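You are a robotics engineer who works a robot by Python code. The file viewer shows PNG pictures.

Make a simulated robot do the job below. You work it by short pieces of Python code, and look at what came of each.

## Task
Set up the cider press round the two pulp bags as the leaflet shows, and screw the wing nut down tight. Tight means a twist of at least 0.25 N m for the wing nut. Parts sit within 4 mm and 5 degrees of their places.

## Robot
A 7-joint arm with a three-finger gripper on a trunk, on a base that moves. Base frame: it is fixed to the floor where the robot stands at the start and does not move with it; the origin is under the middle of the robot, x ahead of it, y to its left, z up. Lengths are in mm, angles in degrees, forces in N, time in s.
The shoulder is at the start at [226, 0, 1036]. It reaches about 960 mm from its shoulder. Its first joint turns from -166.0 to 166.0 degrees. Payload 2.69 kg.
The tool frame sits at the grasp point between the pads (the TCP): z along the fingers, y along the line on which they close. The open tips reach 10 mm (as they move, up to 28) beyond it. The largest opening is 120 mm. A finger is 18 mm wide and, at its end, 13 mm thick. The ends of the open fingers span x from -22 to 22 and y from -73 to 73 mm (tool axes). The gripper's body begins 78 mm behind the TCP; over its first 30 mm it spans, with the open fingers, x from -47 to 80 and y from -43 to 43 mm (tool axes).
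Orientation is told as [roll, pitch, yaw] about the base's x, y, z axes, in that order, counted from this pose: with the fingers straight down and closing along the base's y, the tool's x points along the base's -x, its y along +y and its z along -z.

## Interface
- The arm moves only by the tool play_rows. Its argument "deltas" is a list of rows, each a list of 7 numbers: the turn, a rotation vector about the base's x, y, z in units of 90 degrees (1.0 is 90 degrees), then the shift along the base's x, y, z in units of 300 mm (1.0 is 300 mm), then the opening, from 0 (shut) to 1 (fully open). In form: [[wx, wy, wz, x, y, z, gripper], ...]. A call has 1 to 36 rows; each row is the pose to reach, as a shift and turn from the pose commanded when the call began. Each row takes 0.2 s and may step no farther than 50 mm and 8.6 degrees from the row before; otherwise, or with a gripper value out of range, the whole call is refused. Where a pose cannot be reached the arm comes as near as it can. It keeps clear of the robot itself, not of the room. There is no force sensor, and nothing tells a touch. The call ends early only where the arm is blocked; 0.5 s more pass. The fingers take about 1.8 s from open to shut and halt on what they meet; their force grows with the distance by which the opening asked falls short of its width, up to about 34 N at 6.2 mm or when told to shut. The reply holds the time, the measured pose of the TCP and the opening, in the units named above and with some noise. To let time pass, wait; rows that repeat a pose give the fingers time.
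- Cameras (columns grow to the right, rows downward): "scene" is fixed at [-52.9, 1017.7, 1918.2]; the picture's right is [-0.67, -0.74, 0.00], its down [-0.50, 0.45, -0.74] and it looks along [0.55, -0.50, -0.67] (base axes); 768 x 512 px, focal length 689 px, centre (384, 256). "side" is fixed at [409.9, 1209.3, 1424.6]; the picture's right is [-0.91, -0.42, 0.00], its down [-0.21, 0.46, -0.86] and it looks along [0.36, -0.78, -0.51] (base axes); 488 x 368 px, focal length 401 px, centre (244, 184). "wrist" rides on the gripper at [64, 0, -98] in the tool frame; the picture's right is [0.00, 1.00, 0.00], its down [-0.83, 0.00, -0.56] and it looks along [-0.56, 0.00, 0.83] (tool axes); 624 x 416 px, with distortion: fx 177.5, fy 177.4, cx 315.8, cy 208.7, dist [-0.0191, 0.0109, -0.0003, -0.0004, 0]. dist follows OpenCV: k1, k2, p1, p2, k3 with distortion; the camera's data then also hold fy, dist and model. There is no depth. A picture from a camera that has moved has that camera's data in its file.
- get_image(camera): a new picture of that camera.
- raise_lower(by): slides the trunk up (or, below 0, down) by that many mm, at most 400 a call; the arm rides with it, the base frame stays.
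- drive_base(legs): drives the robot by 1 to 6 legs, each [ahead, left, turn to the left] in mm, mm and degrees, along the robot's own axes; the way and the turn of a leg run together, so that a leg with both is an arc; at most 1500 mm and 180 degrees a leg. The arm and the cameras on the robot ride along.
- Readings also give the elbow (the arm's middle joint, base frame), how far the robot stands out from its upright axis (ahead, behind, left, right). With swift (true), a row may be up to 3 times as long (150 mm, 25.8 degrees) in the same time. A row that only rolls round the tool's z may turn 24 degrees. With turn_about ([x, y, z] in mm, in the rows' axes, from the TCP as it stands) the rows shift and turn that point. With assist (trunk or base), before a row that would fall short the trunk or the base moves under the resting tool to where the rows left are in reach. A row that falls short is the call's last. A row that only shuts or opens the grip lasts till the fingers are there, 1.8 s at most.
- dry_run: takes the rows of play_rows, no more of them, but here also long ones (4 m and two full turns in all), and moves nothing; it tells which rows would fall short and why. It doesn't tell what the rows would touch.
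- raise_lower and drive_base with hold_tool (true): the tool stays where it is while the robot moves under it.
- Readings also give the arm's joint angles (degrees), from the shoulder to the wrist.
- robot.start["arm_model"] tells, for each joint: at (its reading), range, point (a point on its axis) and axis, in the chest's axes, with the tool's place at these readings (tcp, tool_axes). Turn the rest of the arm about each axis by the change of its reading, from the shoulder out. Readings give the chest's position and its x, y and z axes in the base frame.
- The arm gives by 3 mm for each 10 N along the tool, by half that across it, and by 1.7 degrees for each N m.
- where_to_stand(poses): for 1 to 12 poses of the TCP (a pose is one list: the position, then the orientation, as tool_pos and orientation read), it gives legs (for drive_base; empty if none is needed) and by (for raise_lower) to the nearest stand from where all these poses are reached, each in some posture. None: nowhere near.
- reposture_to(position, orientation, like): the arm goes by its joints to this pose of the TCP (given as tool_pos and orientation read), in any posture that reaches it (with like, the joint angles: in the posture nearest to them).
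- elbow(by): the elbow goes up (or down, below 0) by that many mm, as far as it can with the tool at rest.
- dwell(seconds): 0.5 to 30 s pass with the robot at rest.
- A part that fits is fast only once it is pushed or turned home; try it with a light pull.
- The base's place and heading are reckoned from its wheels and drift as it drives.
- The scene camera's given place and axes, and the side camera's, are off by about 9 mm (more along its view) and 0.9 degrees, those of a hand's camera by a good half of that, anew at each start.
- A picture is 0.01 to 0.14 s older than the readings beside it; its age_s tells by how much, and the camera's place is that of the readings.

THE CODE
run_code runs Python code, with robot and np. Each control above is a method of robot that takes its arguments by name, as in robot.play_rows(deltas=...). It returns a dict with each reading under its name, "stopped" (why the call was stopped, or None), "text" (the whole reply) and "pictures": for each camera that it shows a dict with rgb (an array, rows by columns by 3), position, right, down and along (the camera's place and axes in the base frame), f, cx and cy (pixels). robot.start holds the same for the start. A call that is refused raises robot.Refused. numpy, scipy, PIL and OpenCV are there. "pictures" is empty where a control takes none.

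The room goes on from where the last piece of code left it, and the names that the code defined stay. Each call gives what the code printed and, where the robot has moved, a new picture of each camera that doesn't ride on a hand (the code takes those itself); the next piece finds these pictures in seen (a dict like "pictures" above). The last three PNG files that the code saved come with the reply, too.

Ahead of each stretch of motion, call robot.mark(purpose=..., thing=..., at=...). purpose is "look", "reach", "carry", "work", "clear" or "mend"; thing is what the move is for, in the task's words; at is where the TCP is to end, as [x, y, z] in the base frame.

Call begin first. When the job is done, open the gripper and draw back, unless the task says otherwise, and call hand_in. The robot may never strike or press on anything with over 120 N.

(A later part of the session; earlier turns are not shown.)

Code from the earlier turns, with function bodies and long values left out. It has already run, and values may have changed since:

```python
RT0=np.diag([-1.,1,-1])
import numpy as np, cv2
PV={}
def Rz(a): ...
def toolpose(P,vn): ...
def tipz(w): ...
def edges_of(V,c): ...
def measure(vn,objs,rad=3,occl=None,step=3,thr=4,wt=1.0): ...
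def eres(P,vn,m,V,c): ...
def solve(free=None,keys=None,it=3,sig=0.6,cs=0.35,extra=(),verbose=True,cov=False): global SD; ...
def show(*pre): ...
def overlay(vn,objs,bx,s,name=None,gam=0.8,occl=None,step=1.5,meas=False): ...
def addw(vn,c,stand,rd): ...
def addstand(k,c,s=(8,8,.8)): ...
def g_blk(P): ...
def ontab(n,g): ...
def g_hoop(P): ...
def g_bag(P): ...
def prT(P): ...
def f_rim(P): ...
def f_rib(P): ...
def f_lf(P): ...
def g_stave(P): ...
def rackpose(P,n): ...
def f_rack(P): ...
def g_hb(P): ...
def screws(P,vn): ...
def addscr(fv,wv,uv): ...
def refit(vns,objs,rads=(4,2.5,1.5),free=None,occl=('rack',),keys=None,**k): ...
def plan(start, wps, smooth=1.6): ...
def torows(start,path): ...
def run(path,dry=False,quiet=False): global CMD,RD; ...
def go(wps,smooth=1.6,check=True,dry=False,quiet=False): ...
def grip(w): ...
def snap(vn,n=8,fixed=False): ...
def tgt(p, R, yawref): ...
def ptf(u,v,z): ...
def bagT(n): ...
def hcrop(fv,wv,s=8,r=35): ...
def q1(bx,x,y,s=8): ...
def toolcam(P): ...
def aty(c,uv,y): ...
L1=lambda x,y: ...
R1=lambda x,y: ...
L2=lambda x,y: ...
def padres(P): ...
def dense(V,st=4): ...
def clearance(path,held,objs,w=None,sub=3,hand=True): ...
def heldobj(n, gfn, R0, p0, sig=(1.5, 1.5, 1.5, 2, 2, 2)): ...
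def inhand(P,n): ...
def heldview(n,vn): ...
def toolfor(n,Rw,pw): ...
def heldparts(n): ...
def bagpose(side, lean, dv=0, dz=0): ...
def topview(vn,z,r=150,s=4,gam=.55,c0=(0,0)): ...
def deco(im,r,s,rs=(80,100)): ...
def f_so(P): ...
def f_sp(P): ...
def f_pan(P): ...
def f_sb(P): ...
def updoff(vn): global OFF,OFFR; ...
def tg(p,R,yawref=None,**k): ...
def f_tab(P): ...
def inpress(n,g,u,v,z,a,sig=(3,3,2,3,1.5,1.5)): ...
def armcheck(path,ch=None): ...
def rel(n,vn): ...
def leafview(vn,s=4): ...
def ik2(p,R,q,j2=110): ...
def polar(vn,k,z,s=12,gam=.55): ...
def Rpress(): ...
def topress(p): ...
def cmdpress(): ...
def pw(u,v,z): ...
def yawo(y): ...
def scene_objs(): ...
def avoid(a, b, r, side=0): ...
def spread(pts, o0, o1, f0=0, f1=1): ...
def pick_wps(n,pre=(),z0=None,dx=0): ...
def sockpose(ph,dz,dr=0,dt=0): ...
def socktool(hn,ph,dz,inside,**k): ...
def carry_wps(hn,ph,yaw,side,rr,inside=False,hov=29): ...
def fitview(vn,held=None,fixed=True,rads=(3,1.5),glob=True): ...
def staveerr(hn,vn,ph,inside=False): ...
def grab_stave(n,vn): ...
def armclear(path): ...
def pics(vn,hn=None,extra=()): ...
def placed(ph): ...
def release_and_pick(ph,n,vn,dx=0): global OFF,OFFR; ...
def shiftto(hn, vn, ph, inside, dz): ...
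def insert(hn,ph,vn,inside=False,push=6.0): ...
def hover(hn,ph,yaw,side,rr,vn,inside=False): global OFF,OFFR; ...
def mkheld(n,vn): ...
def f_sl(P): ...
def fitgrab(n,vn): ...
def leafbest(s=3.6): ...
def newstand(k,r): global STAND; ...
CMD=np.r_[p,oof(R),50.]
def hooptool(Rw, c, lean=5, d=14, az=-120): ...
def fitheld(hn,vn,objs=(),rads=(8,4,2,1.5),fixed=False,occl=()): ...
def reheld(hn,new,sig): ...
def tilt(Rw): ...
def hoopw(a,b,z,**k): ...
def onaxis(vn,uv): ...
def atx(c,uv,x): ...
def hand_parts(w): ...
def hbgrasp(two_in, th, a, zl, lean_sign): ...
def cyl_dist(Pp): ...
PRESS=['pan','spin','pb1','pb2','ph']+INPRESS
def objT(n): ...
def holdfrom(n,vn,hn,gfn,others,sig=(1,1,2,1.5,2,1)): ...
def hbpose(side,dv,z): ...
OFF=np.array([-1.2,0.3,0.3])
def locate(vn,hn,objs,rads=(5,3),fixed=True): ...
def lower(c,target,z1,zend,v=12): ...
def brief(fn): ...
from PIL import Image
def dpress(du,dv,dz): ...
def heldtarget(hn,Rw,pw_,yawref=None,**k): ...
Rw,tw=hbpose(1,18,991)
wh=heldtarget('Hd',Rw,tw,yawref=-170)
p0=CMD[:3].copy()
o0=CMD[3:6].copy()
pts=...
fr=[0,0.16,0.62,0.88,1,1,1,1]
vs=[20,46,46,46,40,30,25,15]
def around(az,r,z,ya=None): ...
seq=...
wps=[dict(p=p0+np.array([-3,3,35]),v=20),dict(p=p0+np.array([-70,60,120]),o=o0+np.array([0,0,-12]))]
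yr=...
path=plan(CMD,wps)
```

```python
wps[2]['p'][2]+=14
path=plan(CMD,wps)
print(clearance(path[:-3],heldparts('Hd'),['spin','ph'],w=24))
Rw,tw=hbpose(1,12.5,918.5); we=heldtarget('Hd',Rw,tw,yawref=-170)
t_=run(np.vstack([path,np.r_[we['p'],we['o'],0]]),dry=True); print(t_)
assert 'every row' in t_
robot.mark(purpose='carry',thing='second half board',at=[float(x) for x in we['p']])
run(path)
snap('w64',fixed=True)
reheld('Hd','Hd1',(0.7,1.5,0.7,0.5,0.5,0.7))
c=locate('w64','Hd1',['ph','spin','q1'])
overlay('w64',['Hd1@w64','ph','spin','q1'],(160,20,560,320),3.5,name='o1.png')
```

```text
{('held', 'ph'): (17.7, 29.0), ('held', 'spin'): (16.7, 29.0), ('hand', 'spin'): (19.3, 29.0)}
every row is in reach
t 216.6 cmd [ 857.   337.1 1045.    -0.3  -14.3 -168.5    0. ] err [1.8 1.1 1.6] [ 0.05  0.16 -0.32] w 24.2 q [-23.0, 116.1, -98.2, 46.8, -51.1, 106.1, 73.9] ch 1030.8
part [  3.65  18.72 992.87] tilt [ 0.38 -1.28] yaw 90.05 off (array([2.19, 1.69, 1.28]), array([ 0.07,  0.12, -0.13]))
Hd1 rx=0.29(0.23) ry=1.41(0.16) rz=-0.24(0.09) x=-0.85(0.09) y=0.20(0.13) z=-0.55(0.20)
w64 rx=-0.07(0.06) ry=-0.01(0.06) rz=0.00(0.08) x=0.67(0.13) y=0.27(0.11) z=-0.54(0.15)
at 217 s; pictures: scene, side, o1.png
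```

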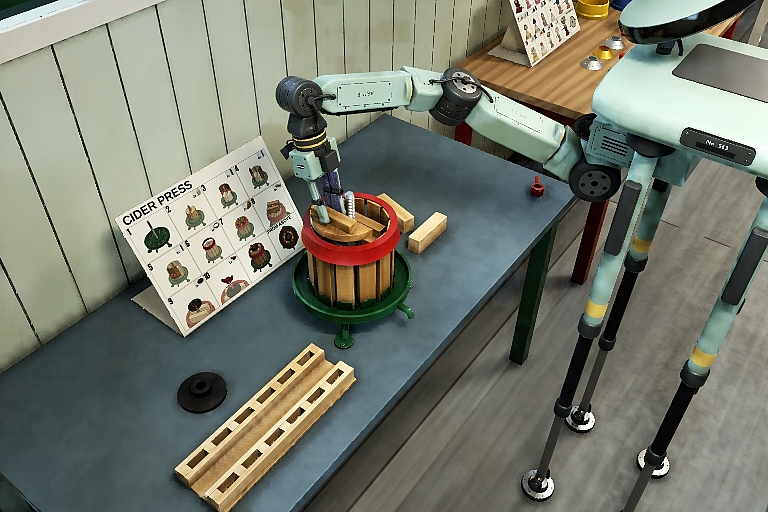

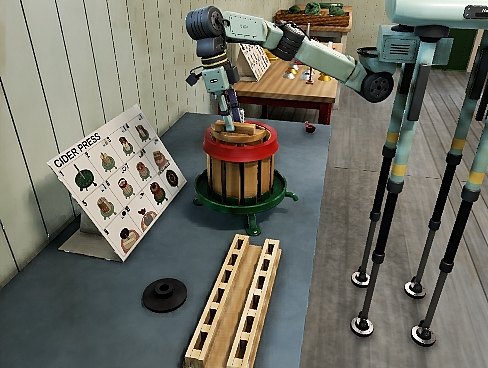

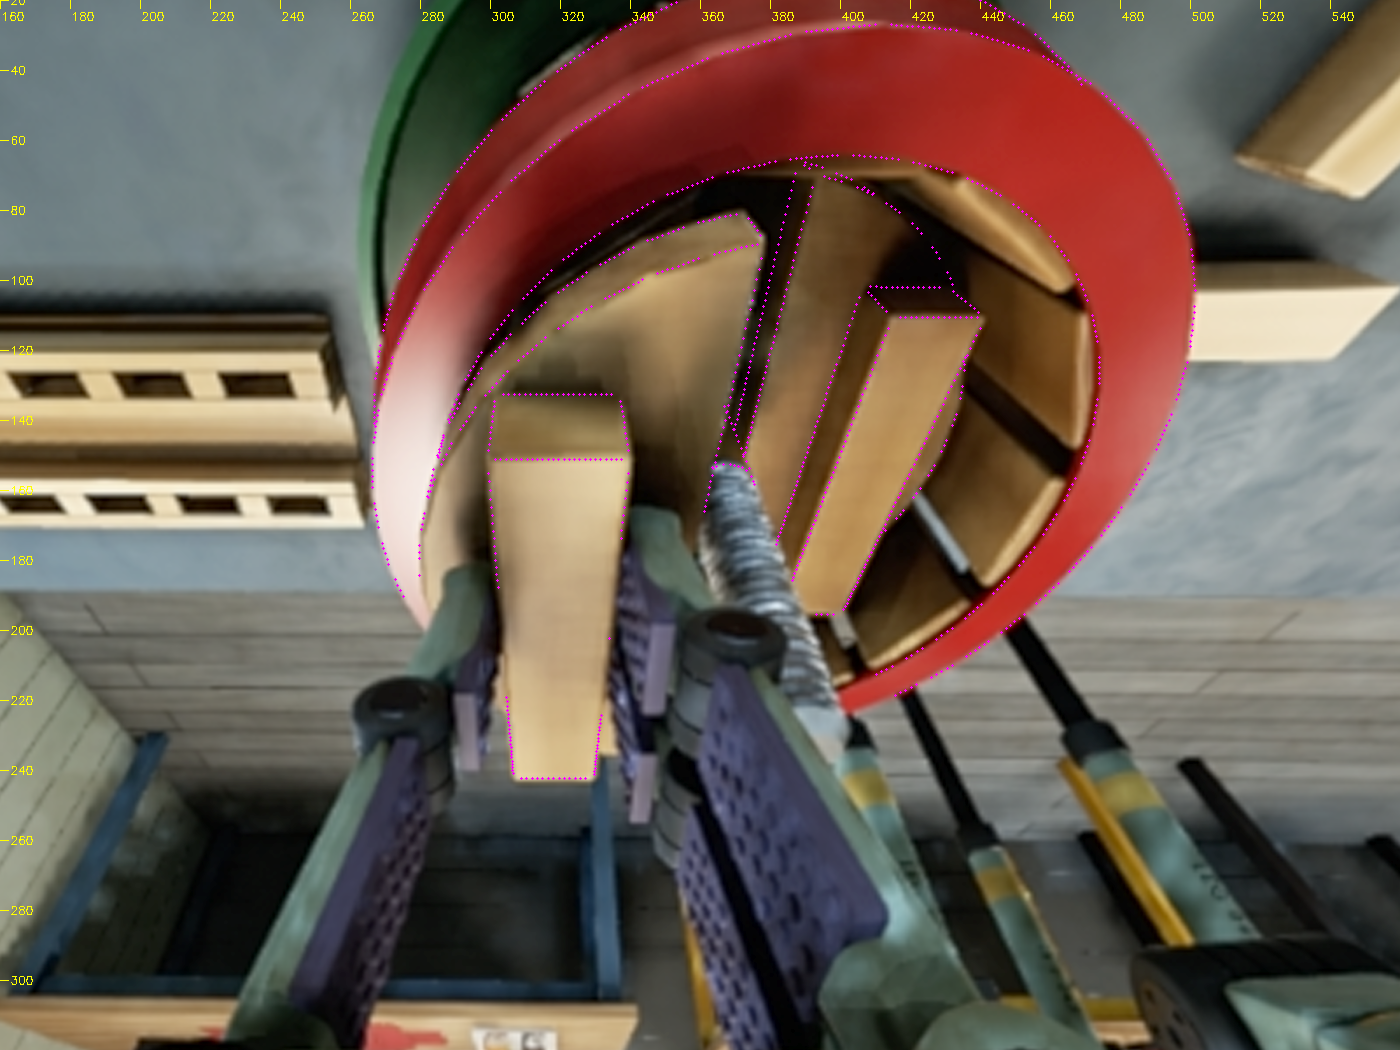

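```python
p0=CMD[:3].copy()
d=dpress(-3.4,13.2-18.72,0)
wps=[dict(p=p0+d*0.8+np.array([0,0,-2]),n=1),dict(p=p0+d+np.array([0,0,-5]),n=1),dict(p=p0+d+np.array([0,0,-20]),v=9),dict(p=p0+d+np.array([0,0,-62]),v=15),dict(p=p0+d+np.array([0,0,921-992.87]),v=6)]
path=plan(CMD,wps,smooth=1.0); print(len(path)); print(clearance(path,heldparts('Hd1'),PRESS,w=24))
run(path)
snap('w65',fixed=True)
reheld('Hd1','Hd2',(0.7,1.5,0.7,0.5,0.5,0.7))
c=locate('w65','Hd2',['ph','spin','q1'])
overlay('w65',['Hd2@w65','ph','spin','q1'],(220,60,580,320),4,name='o1.png')
```

```text
10
{('hand', 'ph'): (4.4, 10.0), ('hand', 'spin'): (2.5, 7.7), ('hand', 'p60'): (5.1, 10.0), ('held', 'spin'): (3.0, 10.0), ('held', 'ph'): (3.8, 4.3), ('held', 'p0'): (4.0, 7.3), ('held', 'p30'): (3.6, 10.0), ('held', 'p60'): (3.5, 7.0), ('held', 'p90'): (3.0, 10.0), ('held', 'p180'): (4.3, 10.0), ('held', 'p150'): (3.9, 9.3), ('held', 'p120'): (4.5, 8.3), ('held', 'p330'): (28.3, 8.3), ('held', 'p210'): (27.9, 5.3), ('hand', 'p90'): (8.0, 10.0), ('hand', 'p120'): (19.0, 5.3), ('held', 'q1'): (25.0, 6.7), ('hand', 'p30'): (22.9, 9.0), ('held', 'pb1'): (26.2, 10.0), ('held', 'pb2'): (3.4, 10.0), ('hand', 'pb2'): (21.9, 10.0)}
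t 219.1 cmd [ 854.7  331.1  973.1   -0.3  -14.3 -168.5    0. ] err [ 0.3  1.5 -0.4] [-0.05  0.14 -0.29] w 24.2 q [-17.2, 112.2, -98.7, 59.6, -52.5, 97.1, 77.1] ch 1030.8
part [ -1.37  12.4  919.46] tilt [ 0.1  -0.43] yaw 90.23 off (array([ 1.67,  1.38, -0.02]), array([0.  , 0.14, 0.02]))
Hd2 rx=-0.22(0.33) ry=-0.82(0.23) rz=0.03(0.13) x=-0.21(0.13) y=0.30(0.15) z=0.67(0.32)
w65 rx=-0.02(0.03) ry=0.05(0.03) rz=0.07(0.08) x=1.43(0.06) y=0.33(0.03) z=0.42(0.07)
at 219 s; pictures: scene, side, o1.png
```

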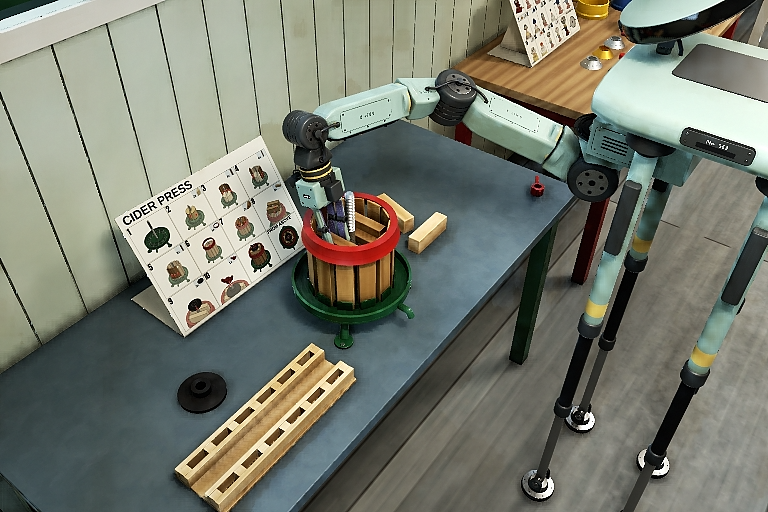

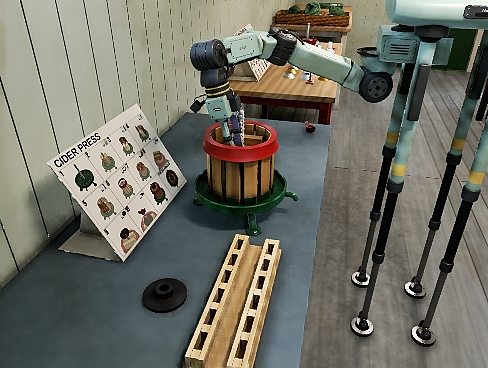

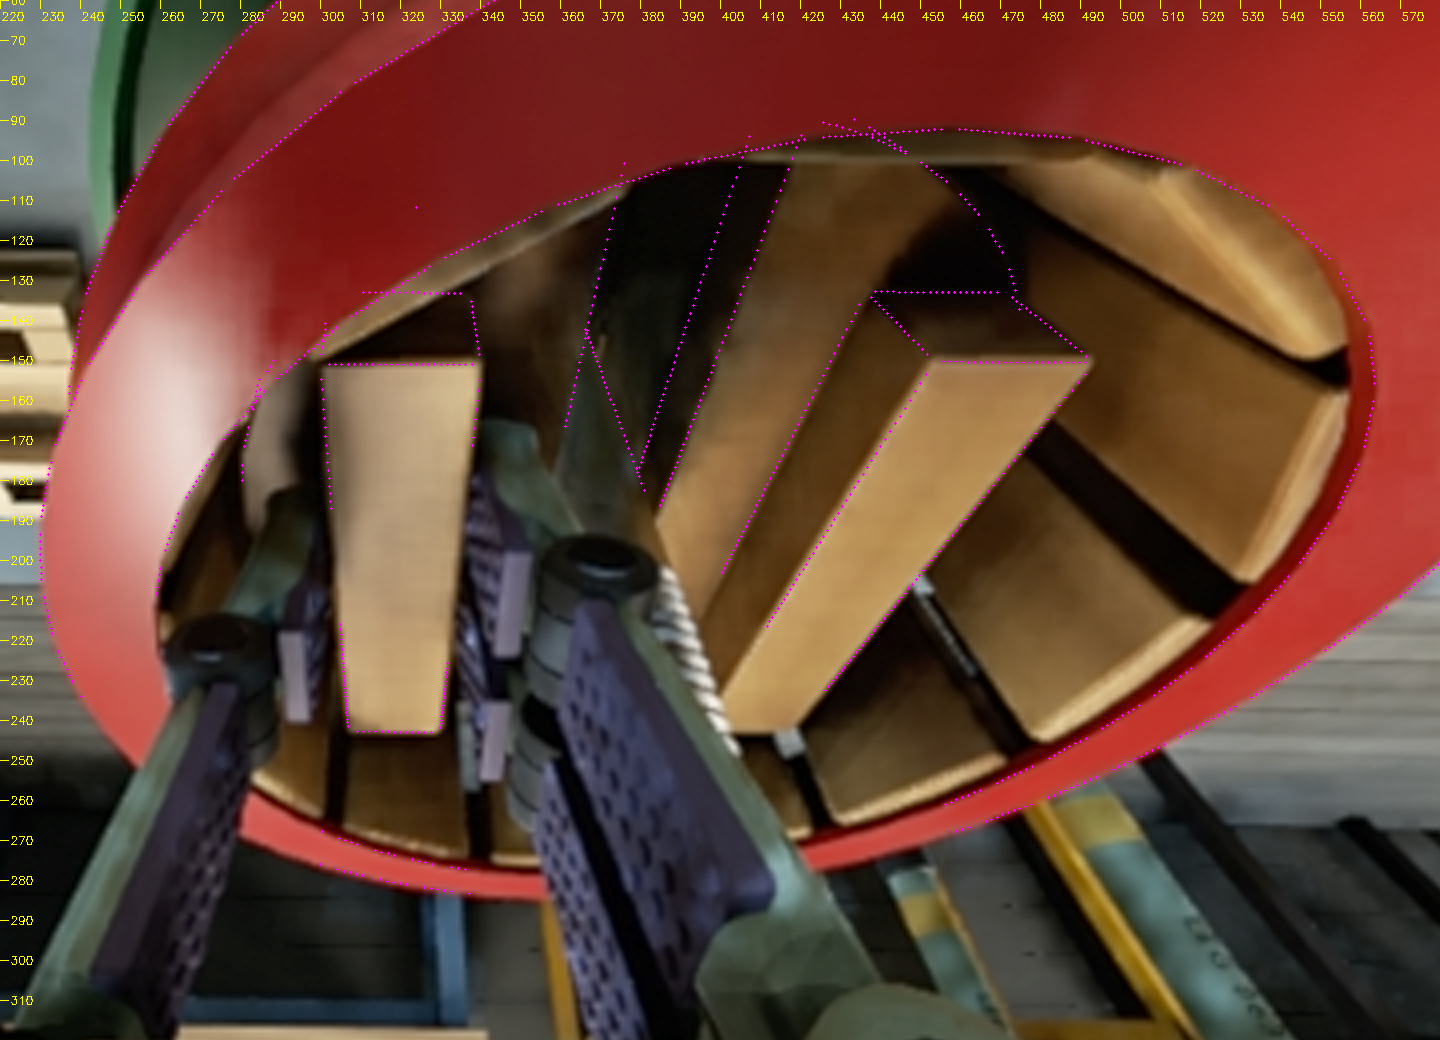

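```python
robot.mark(purpose='clear',thing='second half board',at=[float(x) for x in CMD[:3]+np.array([0,0,60])])
grip(27.6)
snap('w66',fixed=True)
reheld('Hd2','Hd3',(2,2,2,2,2,3))
locate('w66','Hd3',['ph','spin','q1'])
Rh,ph_=inhand(PV,'Hd3'); tp,tR=toolpose(PV,'w66'); c=topress(tp+tR@ph_); print(c)
inpress('q2',g_hb,c[0],c[1],c[2]-PV['pr.zf'],90.2,(1,1,1,1,0.7,0.7))
PRESS.append('q2')
def blkgrasp(flip,off,depth):
    R=Rz(180 if flip else 0)@RT0
    p=R[:,0]*off+np.array([0,0,PV['blk.H']-depth+tipz(33.5)])
    return p,R
pg_,Rg_=blkgrasp(1,27,20)
Rb,tb=objT('k1'); P2=tb+Rb@pg_; R2=Rb@Rg_
w=tg(P2,R2); print(w,topress(P2))
p0=CMD[:3].copy(); o0=CMD[3:6].copy()
wps=[dict(p=p0+dpress(1,0.7,18),v=14),dict(p=p0+dpress(5,5,52),v=25),dict(p=p0+dpress(45,0,66),o=o0+[0,3,-1],v=35),dict(p=p0+dpress(65,-60,62),o=o0+[0,6,-4]),
     dict(p=p0+dpress(75,-200,40),o=[0,-3,-178],g=42),dict(p=w['p']+dpress(0,15,110),o=w['o'],g=58),dict(p=w['p']+[0,0,60],o=w['o'],g=58,v=35)]
path=plan(CMD,wps)
print(len(path)); print(clearance(path,[],PRESS+['k1','k2'])); print(clearance(path[3:],[],['spin','ph','pan']) if 0 else '')
print(run(np.vstack([path,np.r_[w['p'],w['o'],50]]),dry=True))
print(armclear(path))
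```

```text
t 219.6 cmd [ 854.7  331.1  973.1   -0.3  -14.3 -168.5   27.6] err [ 0.3  1.6 -0.6] [-0.05  0.14 -0.29] w 27.4 q [-17.3, 112.2, -98.7, 59.5, -52.5, 97.1, 77.1] ch 1030.9
part [ -2.46  12.3  917.33] tilt [-0.34  0.61] yaw 90.08 off (array([ 1.74,  1.52, -0.16]), array([ 0.  ,  0.14, -0.01]))
Hd3 rx=-0.39(0.36) ry=-1.05(0.23) rz=0.24(0.13) x=0.51(0.14) y=-0.14(0.14) z=2.47(0.33)
w66 rx=-0.02(0.03) ry=0.05(0.03) rz=0.03(0.07) x=1.49(0.06) y=0.35(0.03) z=0.48(0.07)
[ -2.46  12.3  917.33]
{'p': array([1038.07,    0.3 ,  789.74]), 'o': array([  -0.01,    0.14, -184.58])} [ 128.9  -315.27  789.58]
16
{('hand', 'pb2'): (20.6, 0.0), ('hand', 'ph'): (3.4, 0.0), ('hand', 'p30'): (17.9, 4.3), ('hand', 'p60'): (4.4, 0.0), ('hand', 'p90'): (5.6, 3.0), ('hand', 'p120'): (18.7, 0.7), ('hand', 'q2'): (1.3, 1.7), ('hand', 'spin'): (1.0, 0.0), ('hand', 'q1'): (27.9, 0.0), ('hand', 'p0'): (19.9, 7.3), ('hand', 'p330'): (14.0, 8.3), ('hand', 'p300'): (14.0, 8.3)}

every row is in reach
((97, 0, [-48.0, -297.0, 1164.0]), [38.0, 114.0, -102.0, 104.0, -69.0, 74.0, 76.0])
at 220 s; pictures: scene, side
```

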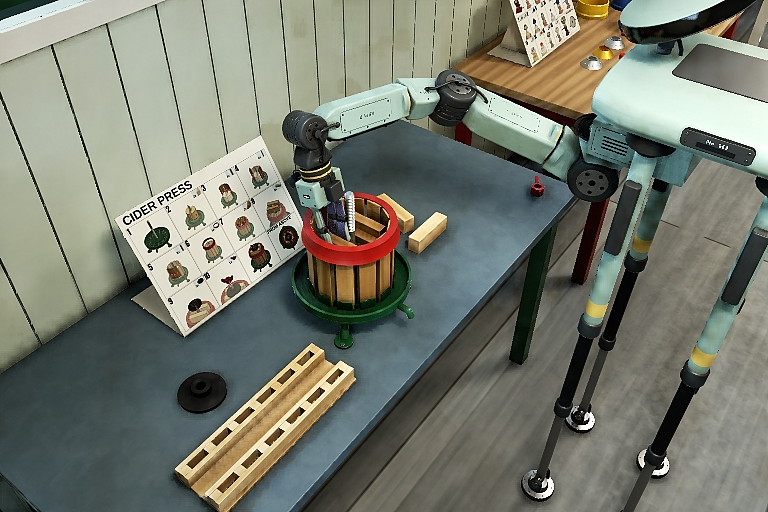

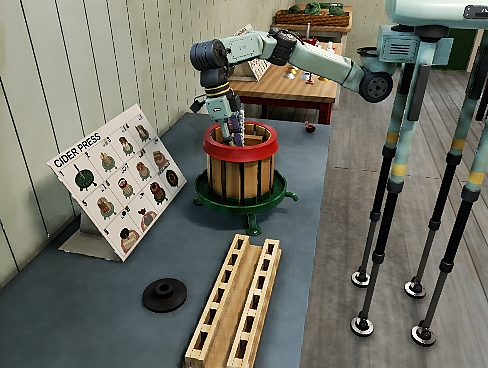

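```python
run(path[:4])
robot.mark(purpose='reach',thing='first block',at=[float(x) for x in w['p']])
run(path[4:])
snap('w67',fixed=True)
for rad in (6,3,2):
    measure('w67',['k1','k2'],rad=rad)
    solve(free=['k1.x','k1.y','k1.a','k2.x','k2.y','k2.a'],keys=[('w67','k1'),('w67','k2')],verbose=False)
show('k1','k2'); print(updoff('w67'))
overlay('w67',['k1','k2'],(160,60,480,320),4,name='o1.png')
```

```text
t 220.9 cmd [ 874.1  337.9 1029.5   -0.3  -13.1 -168.9   27.6] err [ 0.5  1.8 -0.3] [ 0.02  0.32 -0.23] w 27.4 q [-22.6, 114.8, -98.8, 46.4, -53.0, 105.0, 72.6] ch 1030.8
t 223.8 cmd [1038.1    0.3  849.7   -0.     0.1 -184.6   58. ] err [-3.4  1.3  1.3] [-0.01  0.04 -0.22] w 58.1 q [39.1, 102.7, -91.6, 103.9, -78.1, 85.5, 80.0] ch 1030.3
k1 x=1000.81(0.16) y=1.87(0.09) a=-4.56(0.13)
k2 x=882.43(0.23) y=-8.68(0.35) a=101.40(0.38)
(array([-3.61,  0.73,  2.1 ]), array([-0.02, -0.01, -0.08]))
at 224 s; pictures: scene, side, o1.png
```

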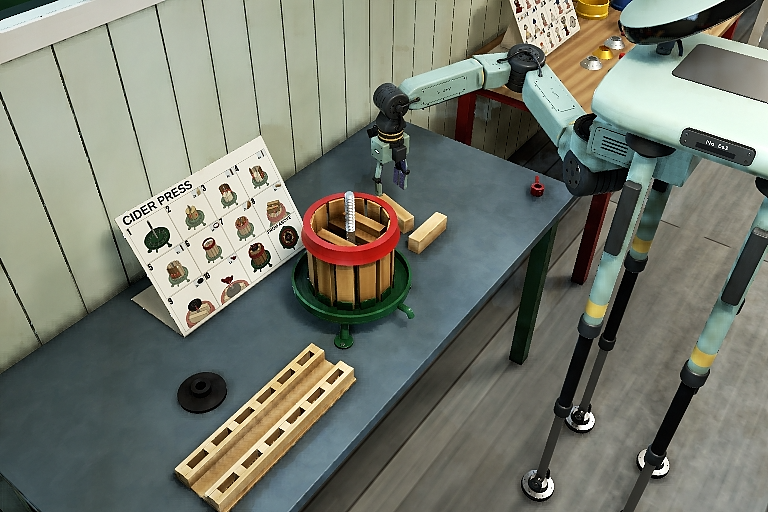

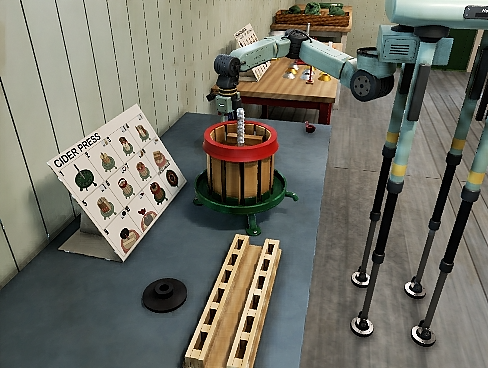

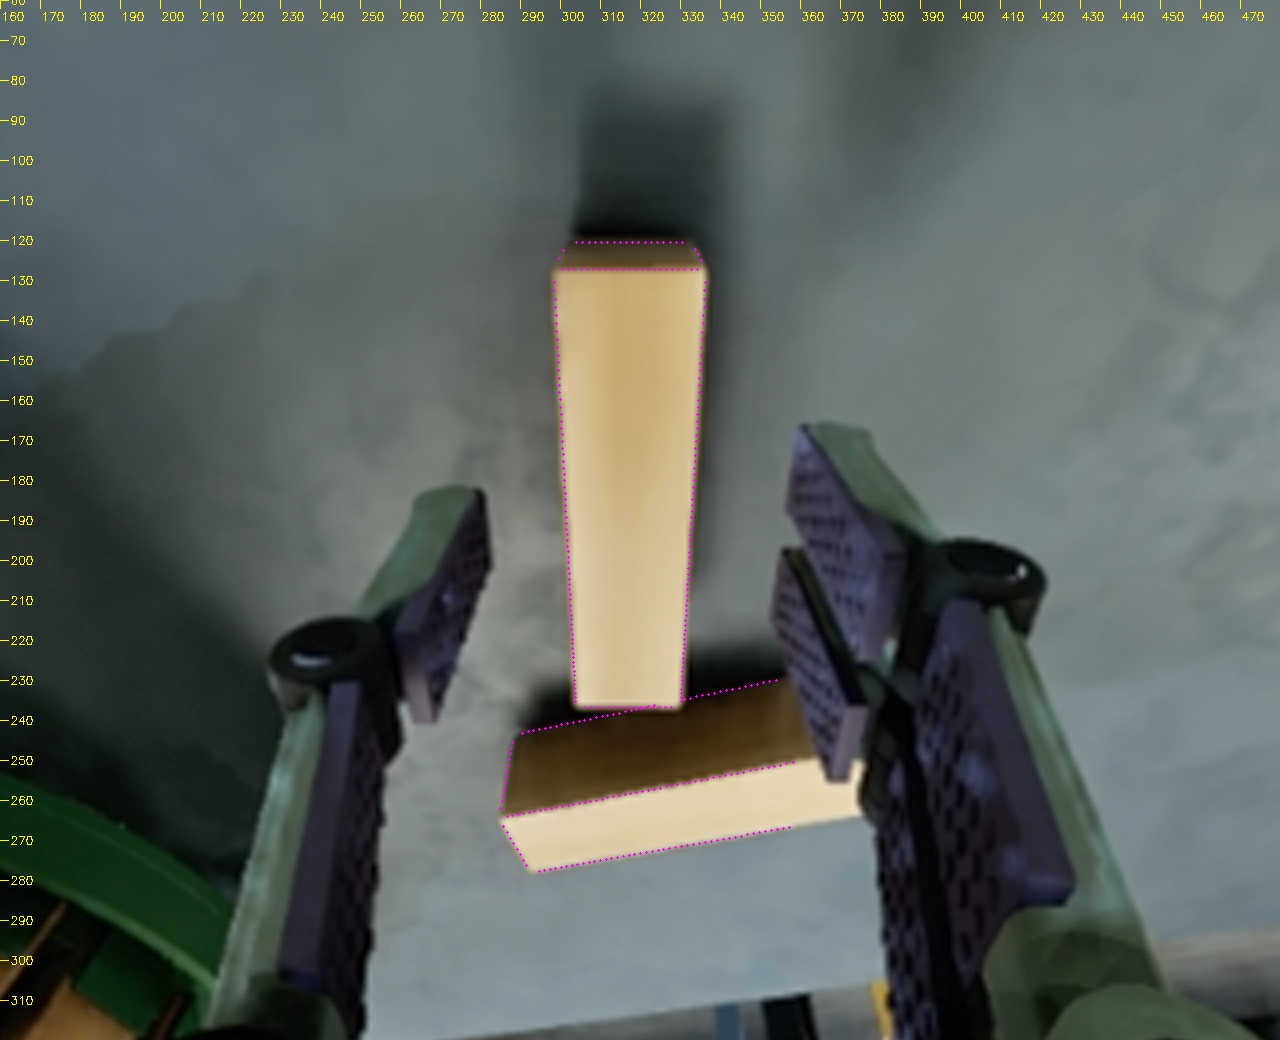

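```python
pg_,Rg_=blkgrasp(1,26,20)
Rb,tb=objT('k1'); P2=tb+Rb@pg_; R2=Rb@Rg_
w=tg(P2,R2)
robot.mark(purpose='reach',thing='first block',at=[float(x) for x in w['p']])
wps=[dict(p=w['p']+np.array([0,0,22]),o=w['o'],g=52,v=25),dict(p=w['p'],o=w['o'],g=45,v=13)]
path=plan(CMD,wps); print(clearance(path,[],['k1','k2']))
run(path); grip(0)
snap('w68',fixed=True)
holdfrom('k1','w68','Hk',g_blk,['k2'])
overlay('w68',['Hk@w68','k2'],(180,80,480,330),4,name='o1.png')
```

```text
{('hand', 'k1'): (5.7, 4.7)}
t 225.5 cmd [1040.7    1.4  787.5   -0.    -0.  -184.6   45. ] err [-0.3  1.8 -1.2] [-0.11  0.1  -0.32] w 45.4 q [37.8, 98.2, -97.7, 103.3, -83.6, 80.8, 80.3] ch 1030.3
t 226.3 cmd [1040.7    1.4  787.5   -0.    -0.  -184.6    0. ] err [-0.3  0.3 -0.5] [-0.11  0.1  -0.12] w 33.9 q [37.9, 98.2, -97.7, 103.5, -83.6, 80.8, 80.3] ch 1030.3
off (array([-1.41,  0.84, -0.07]), array([-0.09,  0.04, -0.01])) part [ 102.26 -307.43  740.02] [-0.11  0.38] was [ 101.28 -307.34  739.21]
Hk rx=-0.21(0.48) ry=-0.33(0.17) rz=0.05(0.09) x=1.25(0.12) y=-0.33(0.13) z=-0.66(0.31)
at 226 s; pictures: scene, side, o1.png
```

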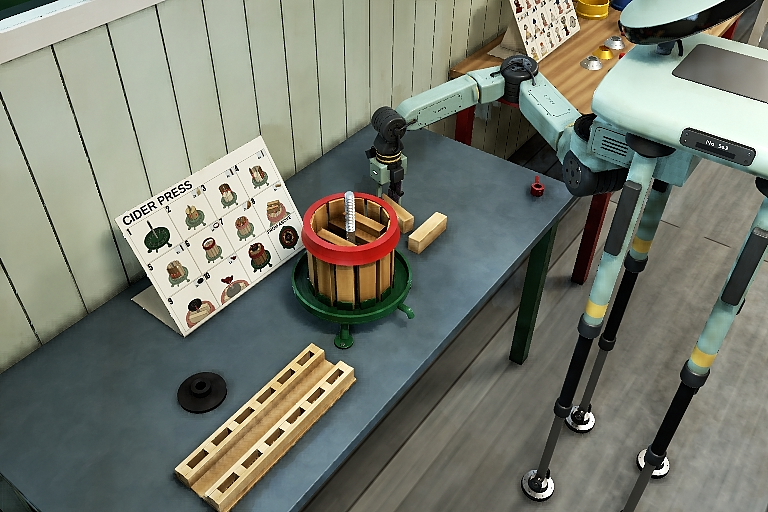

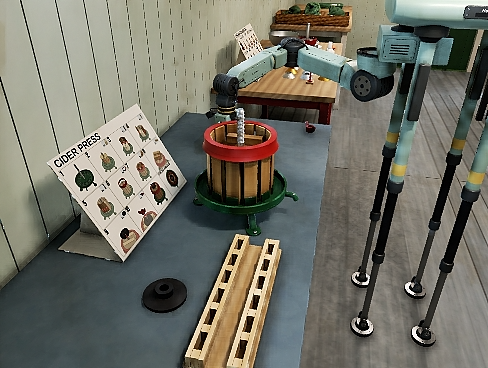

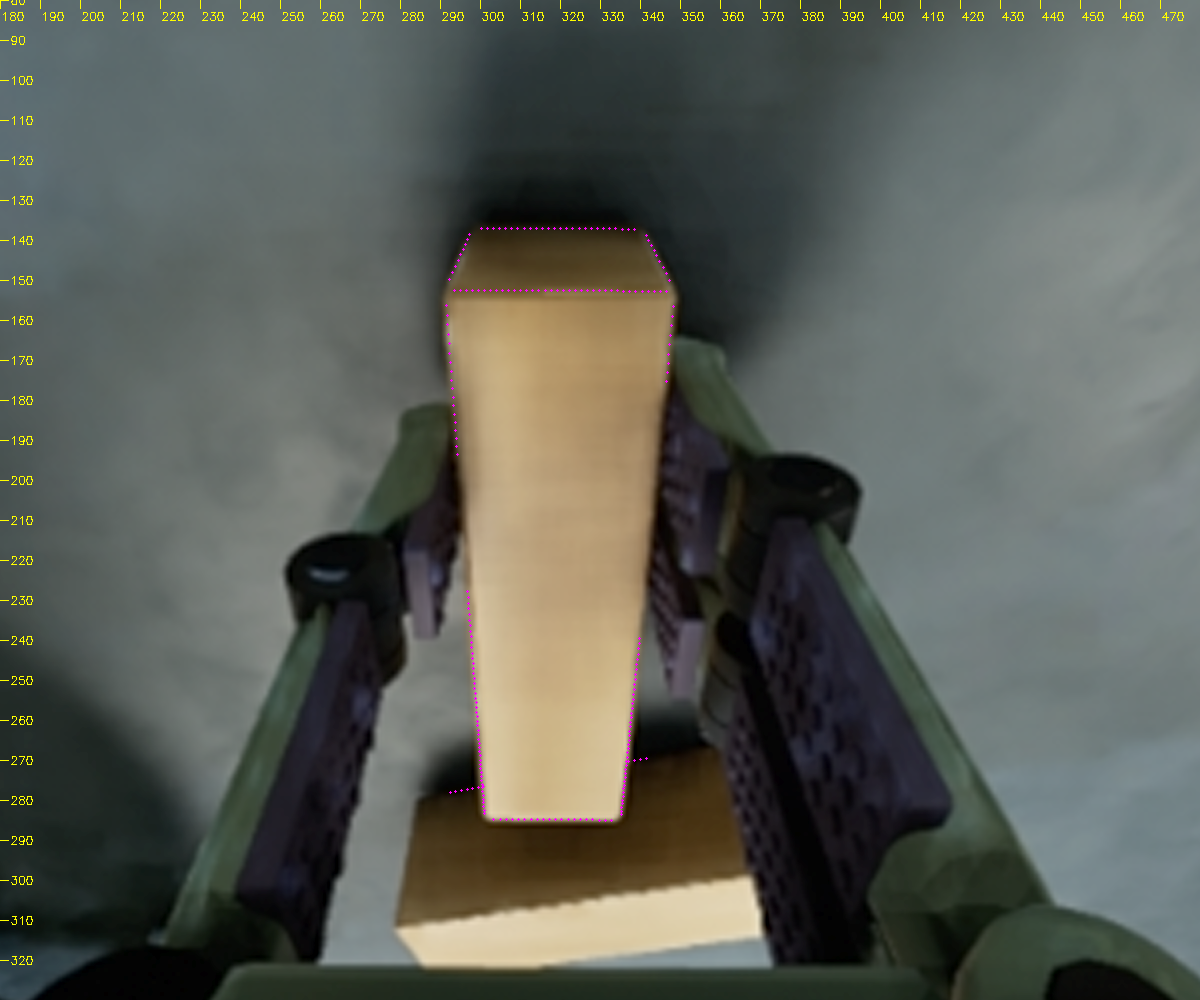

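```python
import os,glob
print(sorted(glob.glob('*.png')))
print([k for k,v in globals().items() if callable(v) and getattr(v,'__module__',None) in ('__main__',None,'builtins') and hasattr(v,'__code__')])
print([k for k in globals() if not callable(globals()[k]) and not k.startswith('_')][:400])
```

```text
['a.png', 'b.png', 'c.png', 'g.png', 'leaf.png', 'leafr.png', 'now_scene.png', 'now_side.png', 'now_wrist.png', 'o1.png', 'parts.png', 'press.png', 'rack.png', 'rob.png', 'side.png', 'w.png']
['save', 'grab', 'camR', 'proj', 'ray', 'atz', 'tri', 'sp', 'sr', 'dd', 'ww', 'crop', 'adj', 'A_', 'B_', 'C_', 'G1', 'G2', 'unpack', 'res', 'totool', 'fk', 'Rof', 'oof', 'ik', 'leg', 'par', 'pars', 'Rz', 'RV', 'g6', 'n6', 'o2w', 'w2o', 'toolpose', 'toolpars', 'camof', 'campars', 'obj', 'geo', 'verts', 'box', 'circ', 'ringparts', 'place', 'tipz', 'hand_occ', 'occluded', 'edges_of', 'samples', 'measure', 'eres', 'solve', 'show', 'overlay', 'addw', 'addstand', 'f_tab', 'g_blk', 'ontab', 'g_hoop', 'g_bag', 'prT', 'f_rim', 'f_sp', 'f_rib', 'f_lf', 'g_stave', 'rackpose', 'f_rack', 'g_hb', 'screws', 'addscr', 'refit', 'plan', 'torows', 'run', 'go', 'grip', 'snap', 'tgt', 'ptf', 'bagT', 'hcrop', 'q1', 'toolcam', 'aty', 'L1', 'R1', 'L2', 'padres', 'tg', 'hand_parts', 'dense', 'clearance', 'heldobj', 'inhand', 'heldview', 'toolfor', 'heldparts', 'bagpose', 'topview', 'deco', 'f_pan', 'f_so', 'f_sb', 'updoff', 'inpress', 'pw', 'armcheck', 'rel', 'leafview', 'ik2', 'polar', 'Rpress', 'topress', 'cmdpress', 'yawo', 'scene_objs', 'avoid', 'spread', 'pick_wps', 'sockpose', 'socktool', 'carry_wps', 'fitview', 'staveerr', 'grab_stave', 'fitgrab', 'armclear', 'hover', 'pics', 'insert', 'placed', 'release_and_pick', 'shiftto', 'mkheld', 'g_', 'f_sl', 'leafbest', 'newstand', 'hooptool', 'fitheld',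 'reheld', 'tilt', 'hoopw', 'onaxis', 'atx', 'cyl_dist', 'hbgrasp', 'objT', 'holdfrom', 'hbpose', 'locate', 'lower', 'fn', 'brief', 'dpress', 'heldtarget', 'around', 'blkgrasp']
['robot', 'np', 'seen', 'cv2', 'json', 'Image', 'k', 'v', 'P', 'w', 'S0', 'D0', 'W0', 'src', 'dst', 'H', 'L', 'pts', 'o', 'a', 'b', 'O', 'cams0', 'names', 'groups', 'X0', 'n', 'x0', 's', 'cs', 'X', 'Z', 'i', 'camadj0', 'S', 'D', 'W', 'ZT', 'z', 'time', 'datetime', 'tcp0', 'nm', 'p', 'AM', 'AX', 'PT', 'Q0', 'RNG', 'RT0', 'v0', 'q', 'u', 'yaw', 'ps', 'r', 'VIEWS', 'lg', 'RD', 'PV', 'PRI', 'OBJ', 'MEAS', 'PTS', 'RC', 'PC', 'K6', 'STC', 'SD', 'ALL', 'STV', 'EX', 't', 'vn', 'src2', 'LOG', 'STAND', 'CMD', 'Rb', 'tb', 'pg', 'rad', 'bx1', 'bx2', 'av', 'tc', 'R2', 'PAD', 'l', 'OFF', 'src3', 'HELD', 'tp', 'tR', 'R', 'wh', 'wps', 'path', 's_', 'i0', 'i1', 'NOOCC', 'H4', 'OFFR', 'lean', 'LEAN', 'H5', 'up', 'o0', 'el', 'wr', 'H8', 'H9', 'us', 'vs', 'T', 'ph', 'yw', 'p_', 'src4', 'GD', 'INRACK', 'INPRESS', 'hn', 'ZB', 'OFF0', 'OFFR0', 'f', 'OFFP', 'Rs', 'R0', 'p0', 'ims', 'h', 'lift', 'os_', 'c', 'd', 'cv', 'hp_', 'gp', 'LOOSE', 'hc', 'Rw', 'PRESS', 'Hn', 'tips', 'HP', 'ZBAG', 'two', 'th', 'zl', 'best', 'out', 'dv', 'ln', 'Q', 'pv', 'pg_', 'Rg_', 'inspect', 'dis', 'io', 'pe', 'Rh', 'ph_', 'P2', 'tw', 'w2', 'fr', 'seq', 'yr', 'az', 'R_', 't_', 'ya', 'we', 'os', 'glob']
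at 226 s; pictures: none, as the robot has not moved
```

```python
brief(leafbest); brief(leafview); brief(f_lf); show('lf')
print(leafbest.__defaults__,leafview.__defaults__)
im=Image.open('leafr.png'); print(im.size); im.save('o1.png')
im=Image.open('leaf.png'); print(im.size); im.save('o2.png')
```

```text
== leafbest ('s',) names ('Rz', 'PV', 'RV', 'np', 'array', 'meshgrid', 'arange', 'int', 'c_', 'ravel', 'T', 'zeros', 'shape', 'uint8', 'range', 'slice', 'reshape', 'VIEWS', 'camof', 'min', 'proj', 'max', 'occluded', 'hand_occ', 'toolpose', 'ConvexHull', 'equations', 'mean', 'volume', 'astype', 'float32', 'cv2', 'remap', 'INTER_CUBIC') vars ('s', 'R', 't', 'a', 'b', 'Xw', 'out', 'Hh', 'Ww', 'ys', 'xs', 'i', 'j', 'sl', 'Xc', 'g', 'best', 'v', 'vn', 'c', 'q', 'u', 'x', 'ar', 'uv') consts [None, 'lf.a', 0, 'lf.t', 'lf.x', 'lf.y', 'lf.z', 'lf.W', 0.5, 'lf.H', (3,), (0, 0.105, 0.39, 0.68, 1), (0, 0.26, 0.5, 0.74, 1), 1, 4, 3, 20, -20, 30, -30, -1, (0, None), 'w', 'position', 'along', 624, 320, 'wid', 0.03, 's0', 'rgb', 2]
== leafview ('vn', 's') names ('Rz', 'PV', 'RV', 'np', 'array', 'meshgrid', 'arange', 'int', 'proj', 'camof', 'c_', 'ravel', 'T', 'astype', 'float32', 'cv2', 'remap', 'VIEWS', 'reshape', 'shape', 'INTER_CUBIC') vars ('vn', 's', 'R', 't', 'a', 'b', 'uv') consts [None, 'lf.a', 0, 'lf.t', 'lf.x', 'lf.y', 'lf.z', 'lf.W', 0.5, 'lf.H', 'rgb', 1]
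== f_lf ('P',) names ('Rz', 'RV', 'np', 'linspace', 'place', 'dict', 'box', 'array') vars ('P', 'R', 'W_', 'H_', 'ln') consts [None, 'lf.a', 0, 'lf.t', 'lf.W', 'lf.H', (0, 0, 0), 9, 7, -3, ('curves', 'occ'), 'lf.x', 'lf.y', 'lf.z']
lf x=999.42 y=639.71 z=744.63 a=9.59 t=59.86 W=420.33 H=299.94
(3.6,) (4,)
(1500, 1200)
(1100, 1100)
at 226 s; pictures: o1.png, o2.png
```

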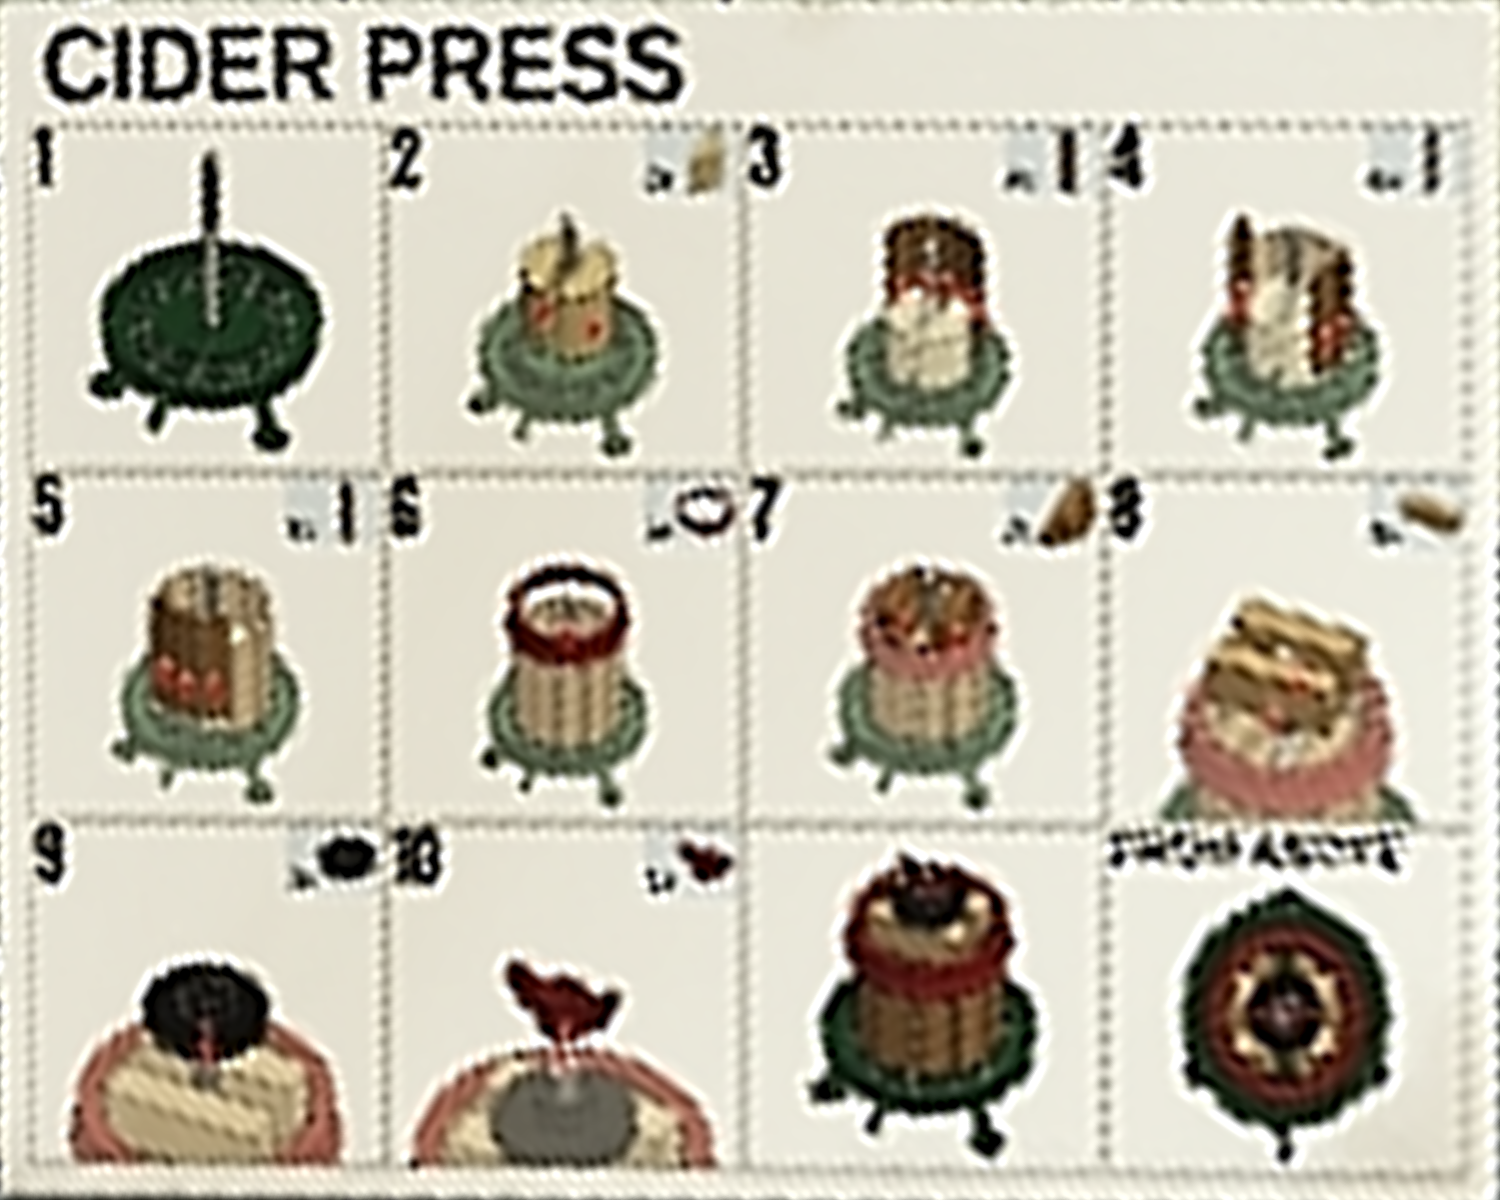

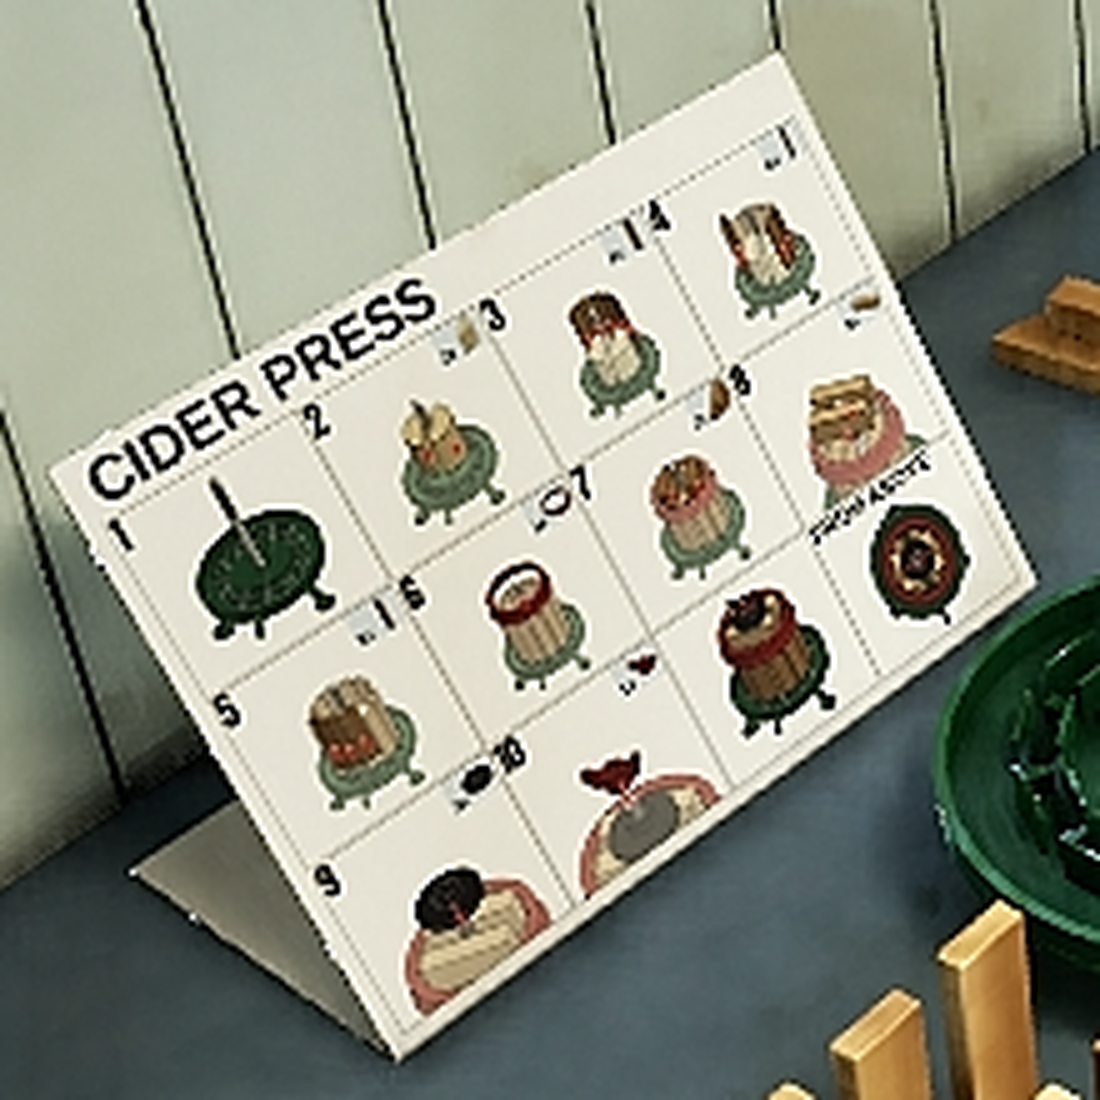

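```python
out=leafbest(3.6)
print(type(out), getattr(out,'shape',None))
if isinstance(out,np.ndarray): Image.fromarray(out).save('o1.png')
```

```text
<class 'numpy.ndarray'> (1079, 1513, 3)
at 226 s; pictures: o1.png
```

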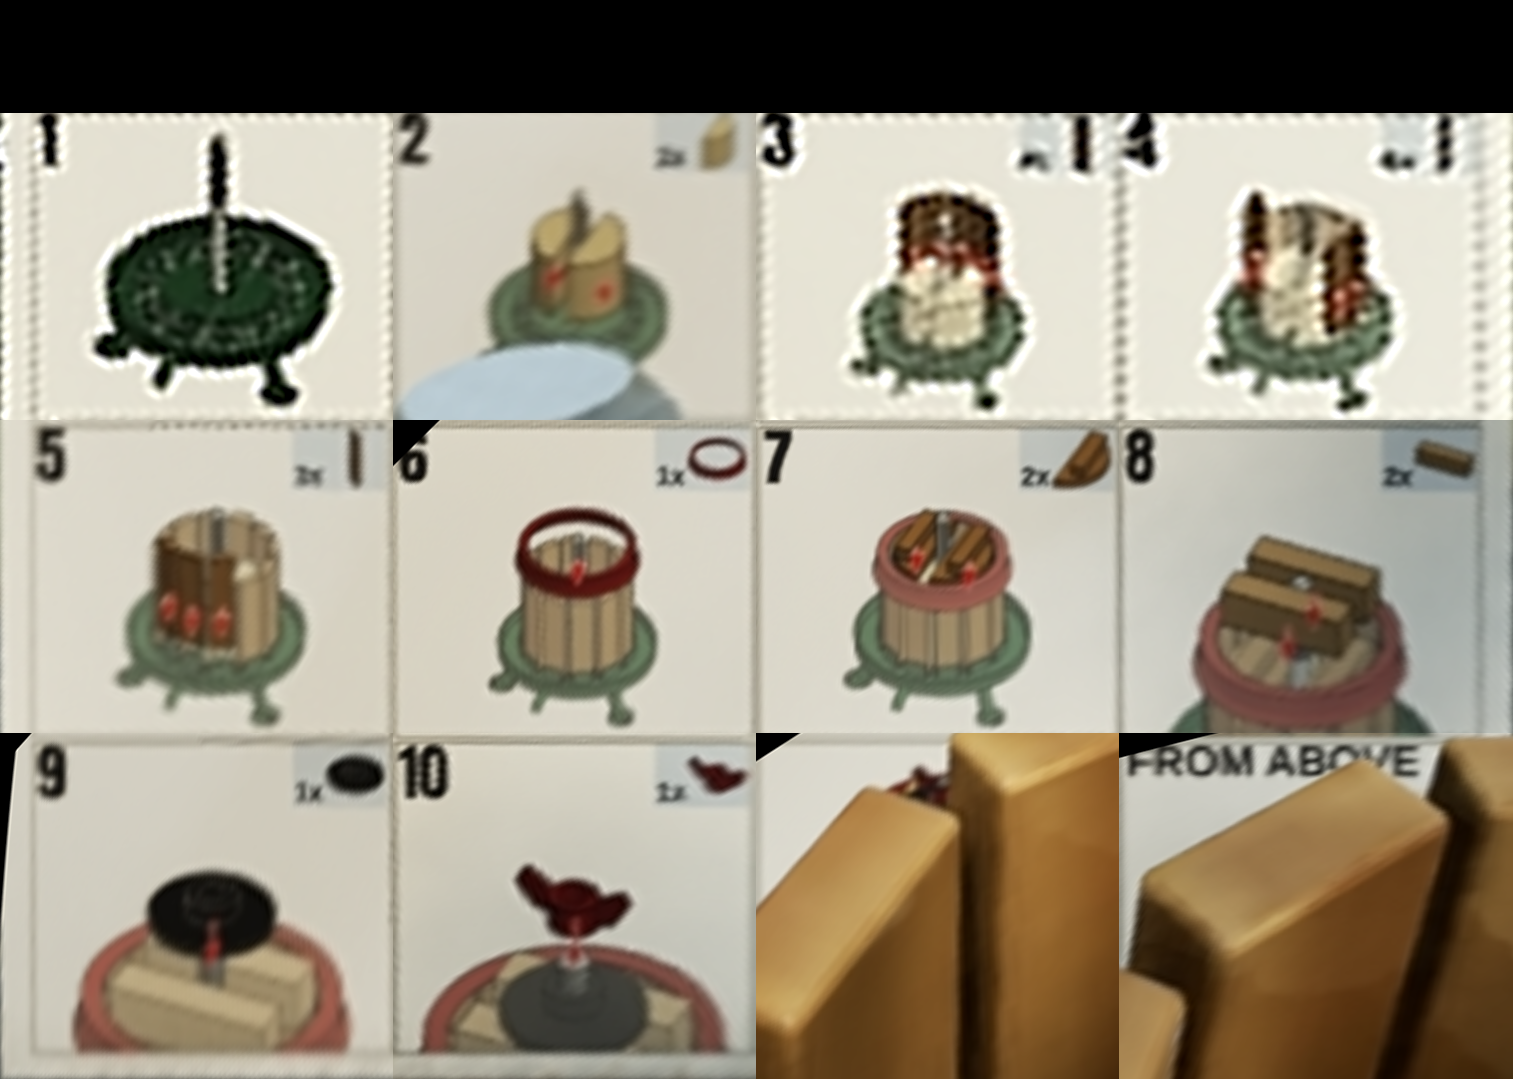

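```python
out8=leafbest(7.2)
a=out8[980:1470,2360:2900]; b=out8[1700:2130,100:740]
def gridded(im,x0,y0,s,name,step=20):
    im2=cv2.resize(im,None,fx=s,fy=s,interpolation=cv2.INTER_CUBIC).astype(float)
    lo,hi=np.percentile(im2,1),np.percentile(im2,99); im2=np.clip((im2-lo)/(hi-lo),0,1)**0.8*255
    im2=np.ascontiguousarray(im2.astype(np.uint8))
    for x in range(0,im.shape[1],step):
        cv2.line(im2,(int(x*s),0),(int(x*s),8),(255,255,0),1); 
        if x%(2*step)==0: cv2.putText(im2,str(x+x0),(int(x*s),20),0,0.4,(0,0,255),1)
    for y in range(0,im.shape[0],step):
        cv2.line(im2,(0,int(y*s)),(8,int(y*s)),(255,255,0),1); 
        if y%(2*step)==0: cv2.putText(im2,str(y+y0),(10,int(y*s)+4),0,0.4,(0,0,255),1)
    Image.fromarray(im2).save(name)
gridded(a,0,0,2.4,'o1.png'); gridded(b,0,0,2.2,'o2.png')
# from-above panel in several wrist views
tiles=[]
for vn in ['w3','w4','w5','w6','w7','w8','w9','w10','w11','w12','w13','w14']:
    try:
        L_=leafview(vn,4); tiles.append(cv2.putText(np.ascontiguousarray(L_[820:1200,1250:1660]),vn,(5,50),0,0.7,(255,0,0),2))
    except Exception as e: print(vn,e)
rows_=[np.hstack(tiles[i:i+4]) for i in range(0,12,4)]
Image.fromarray(np.vstack(rows_)).save('o3.png')
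```

```text
code30:18: RuntimeWarning: overflow encountered in cast
  uv=proj(camof(PV,vn),np.c_[b.ravel(),a.ravel(),0*a.ravel()]@R.T+t).astype(np.float32)-.5
at 226 s; pictures: o1.png, o2.png, o3.png
```

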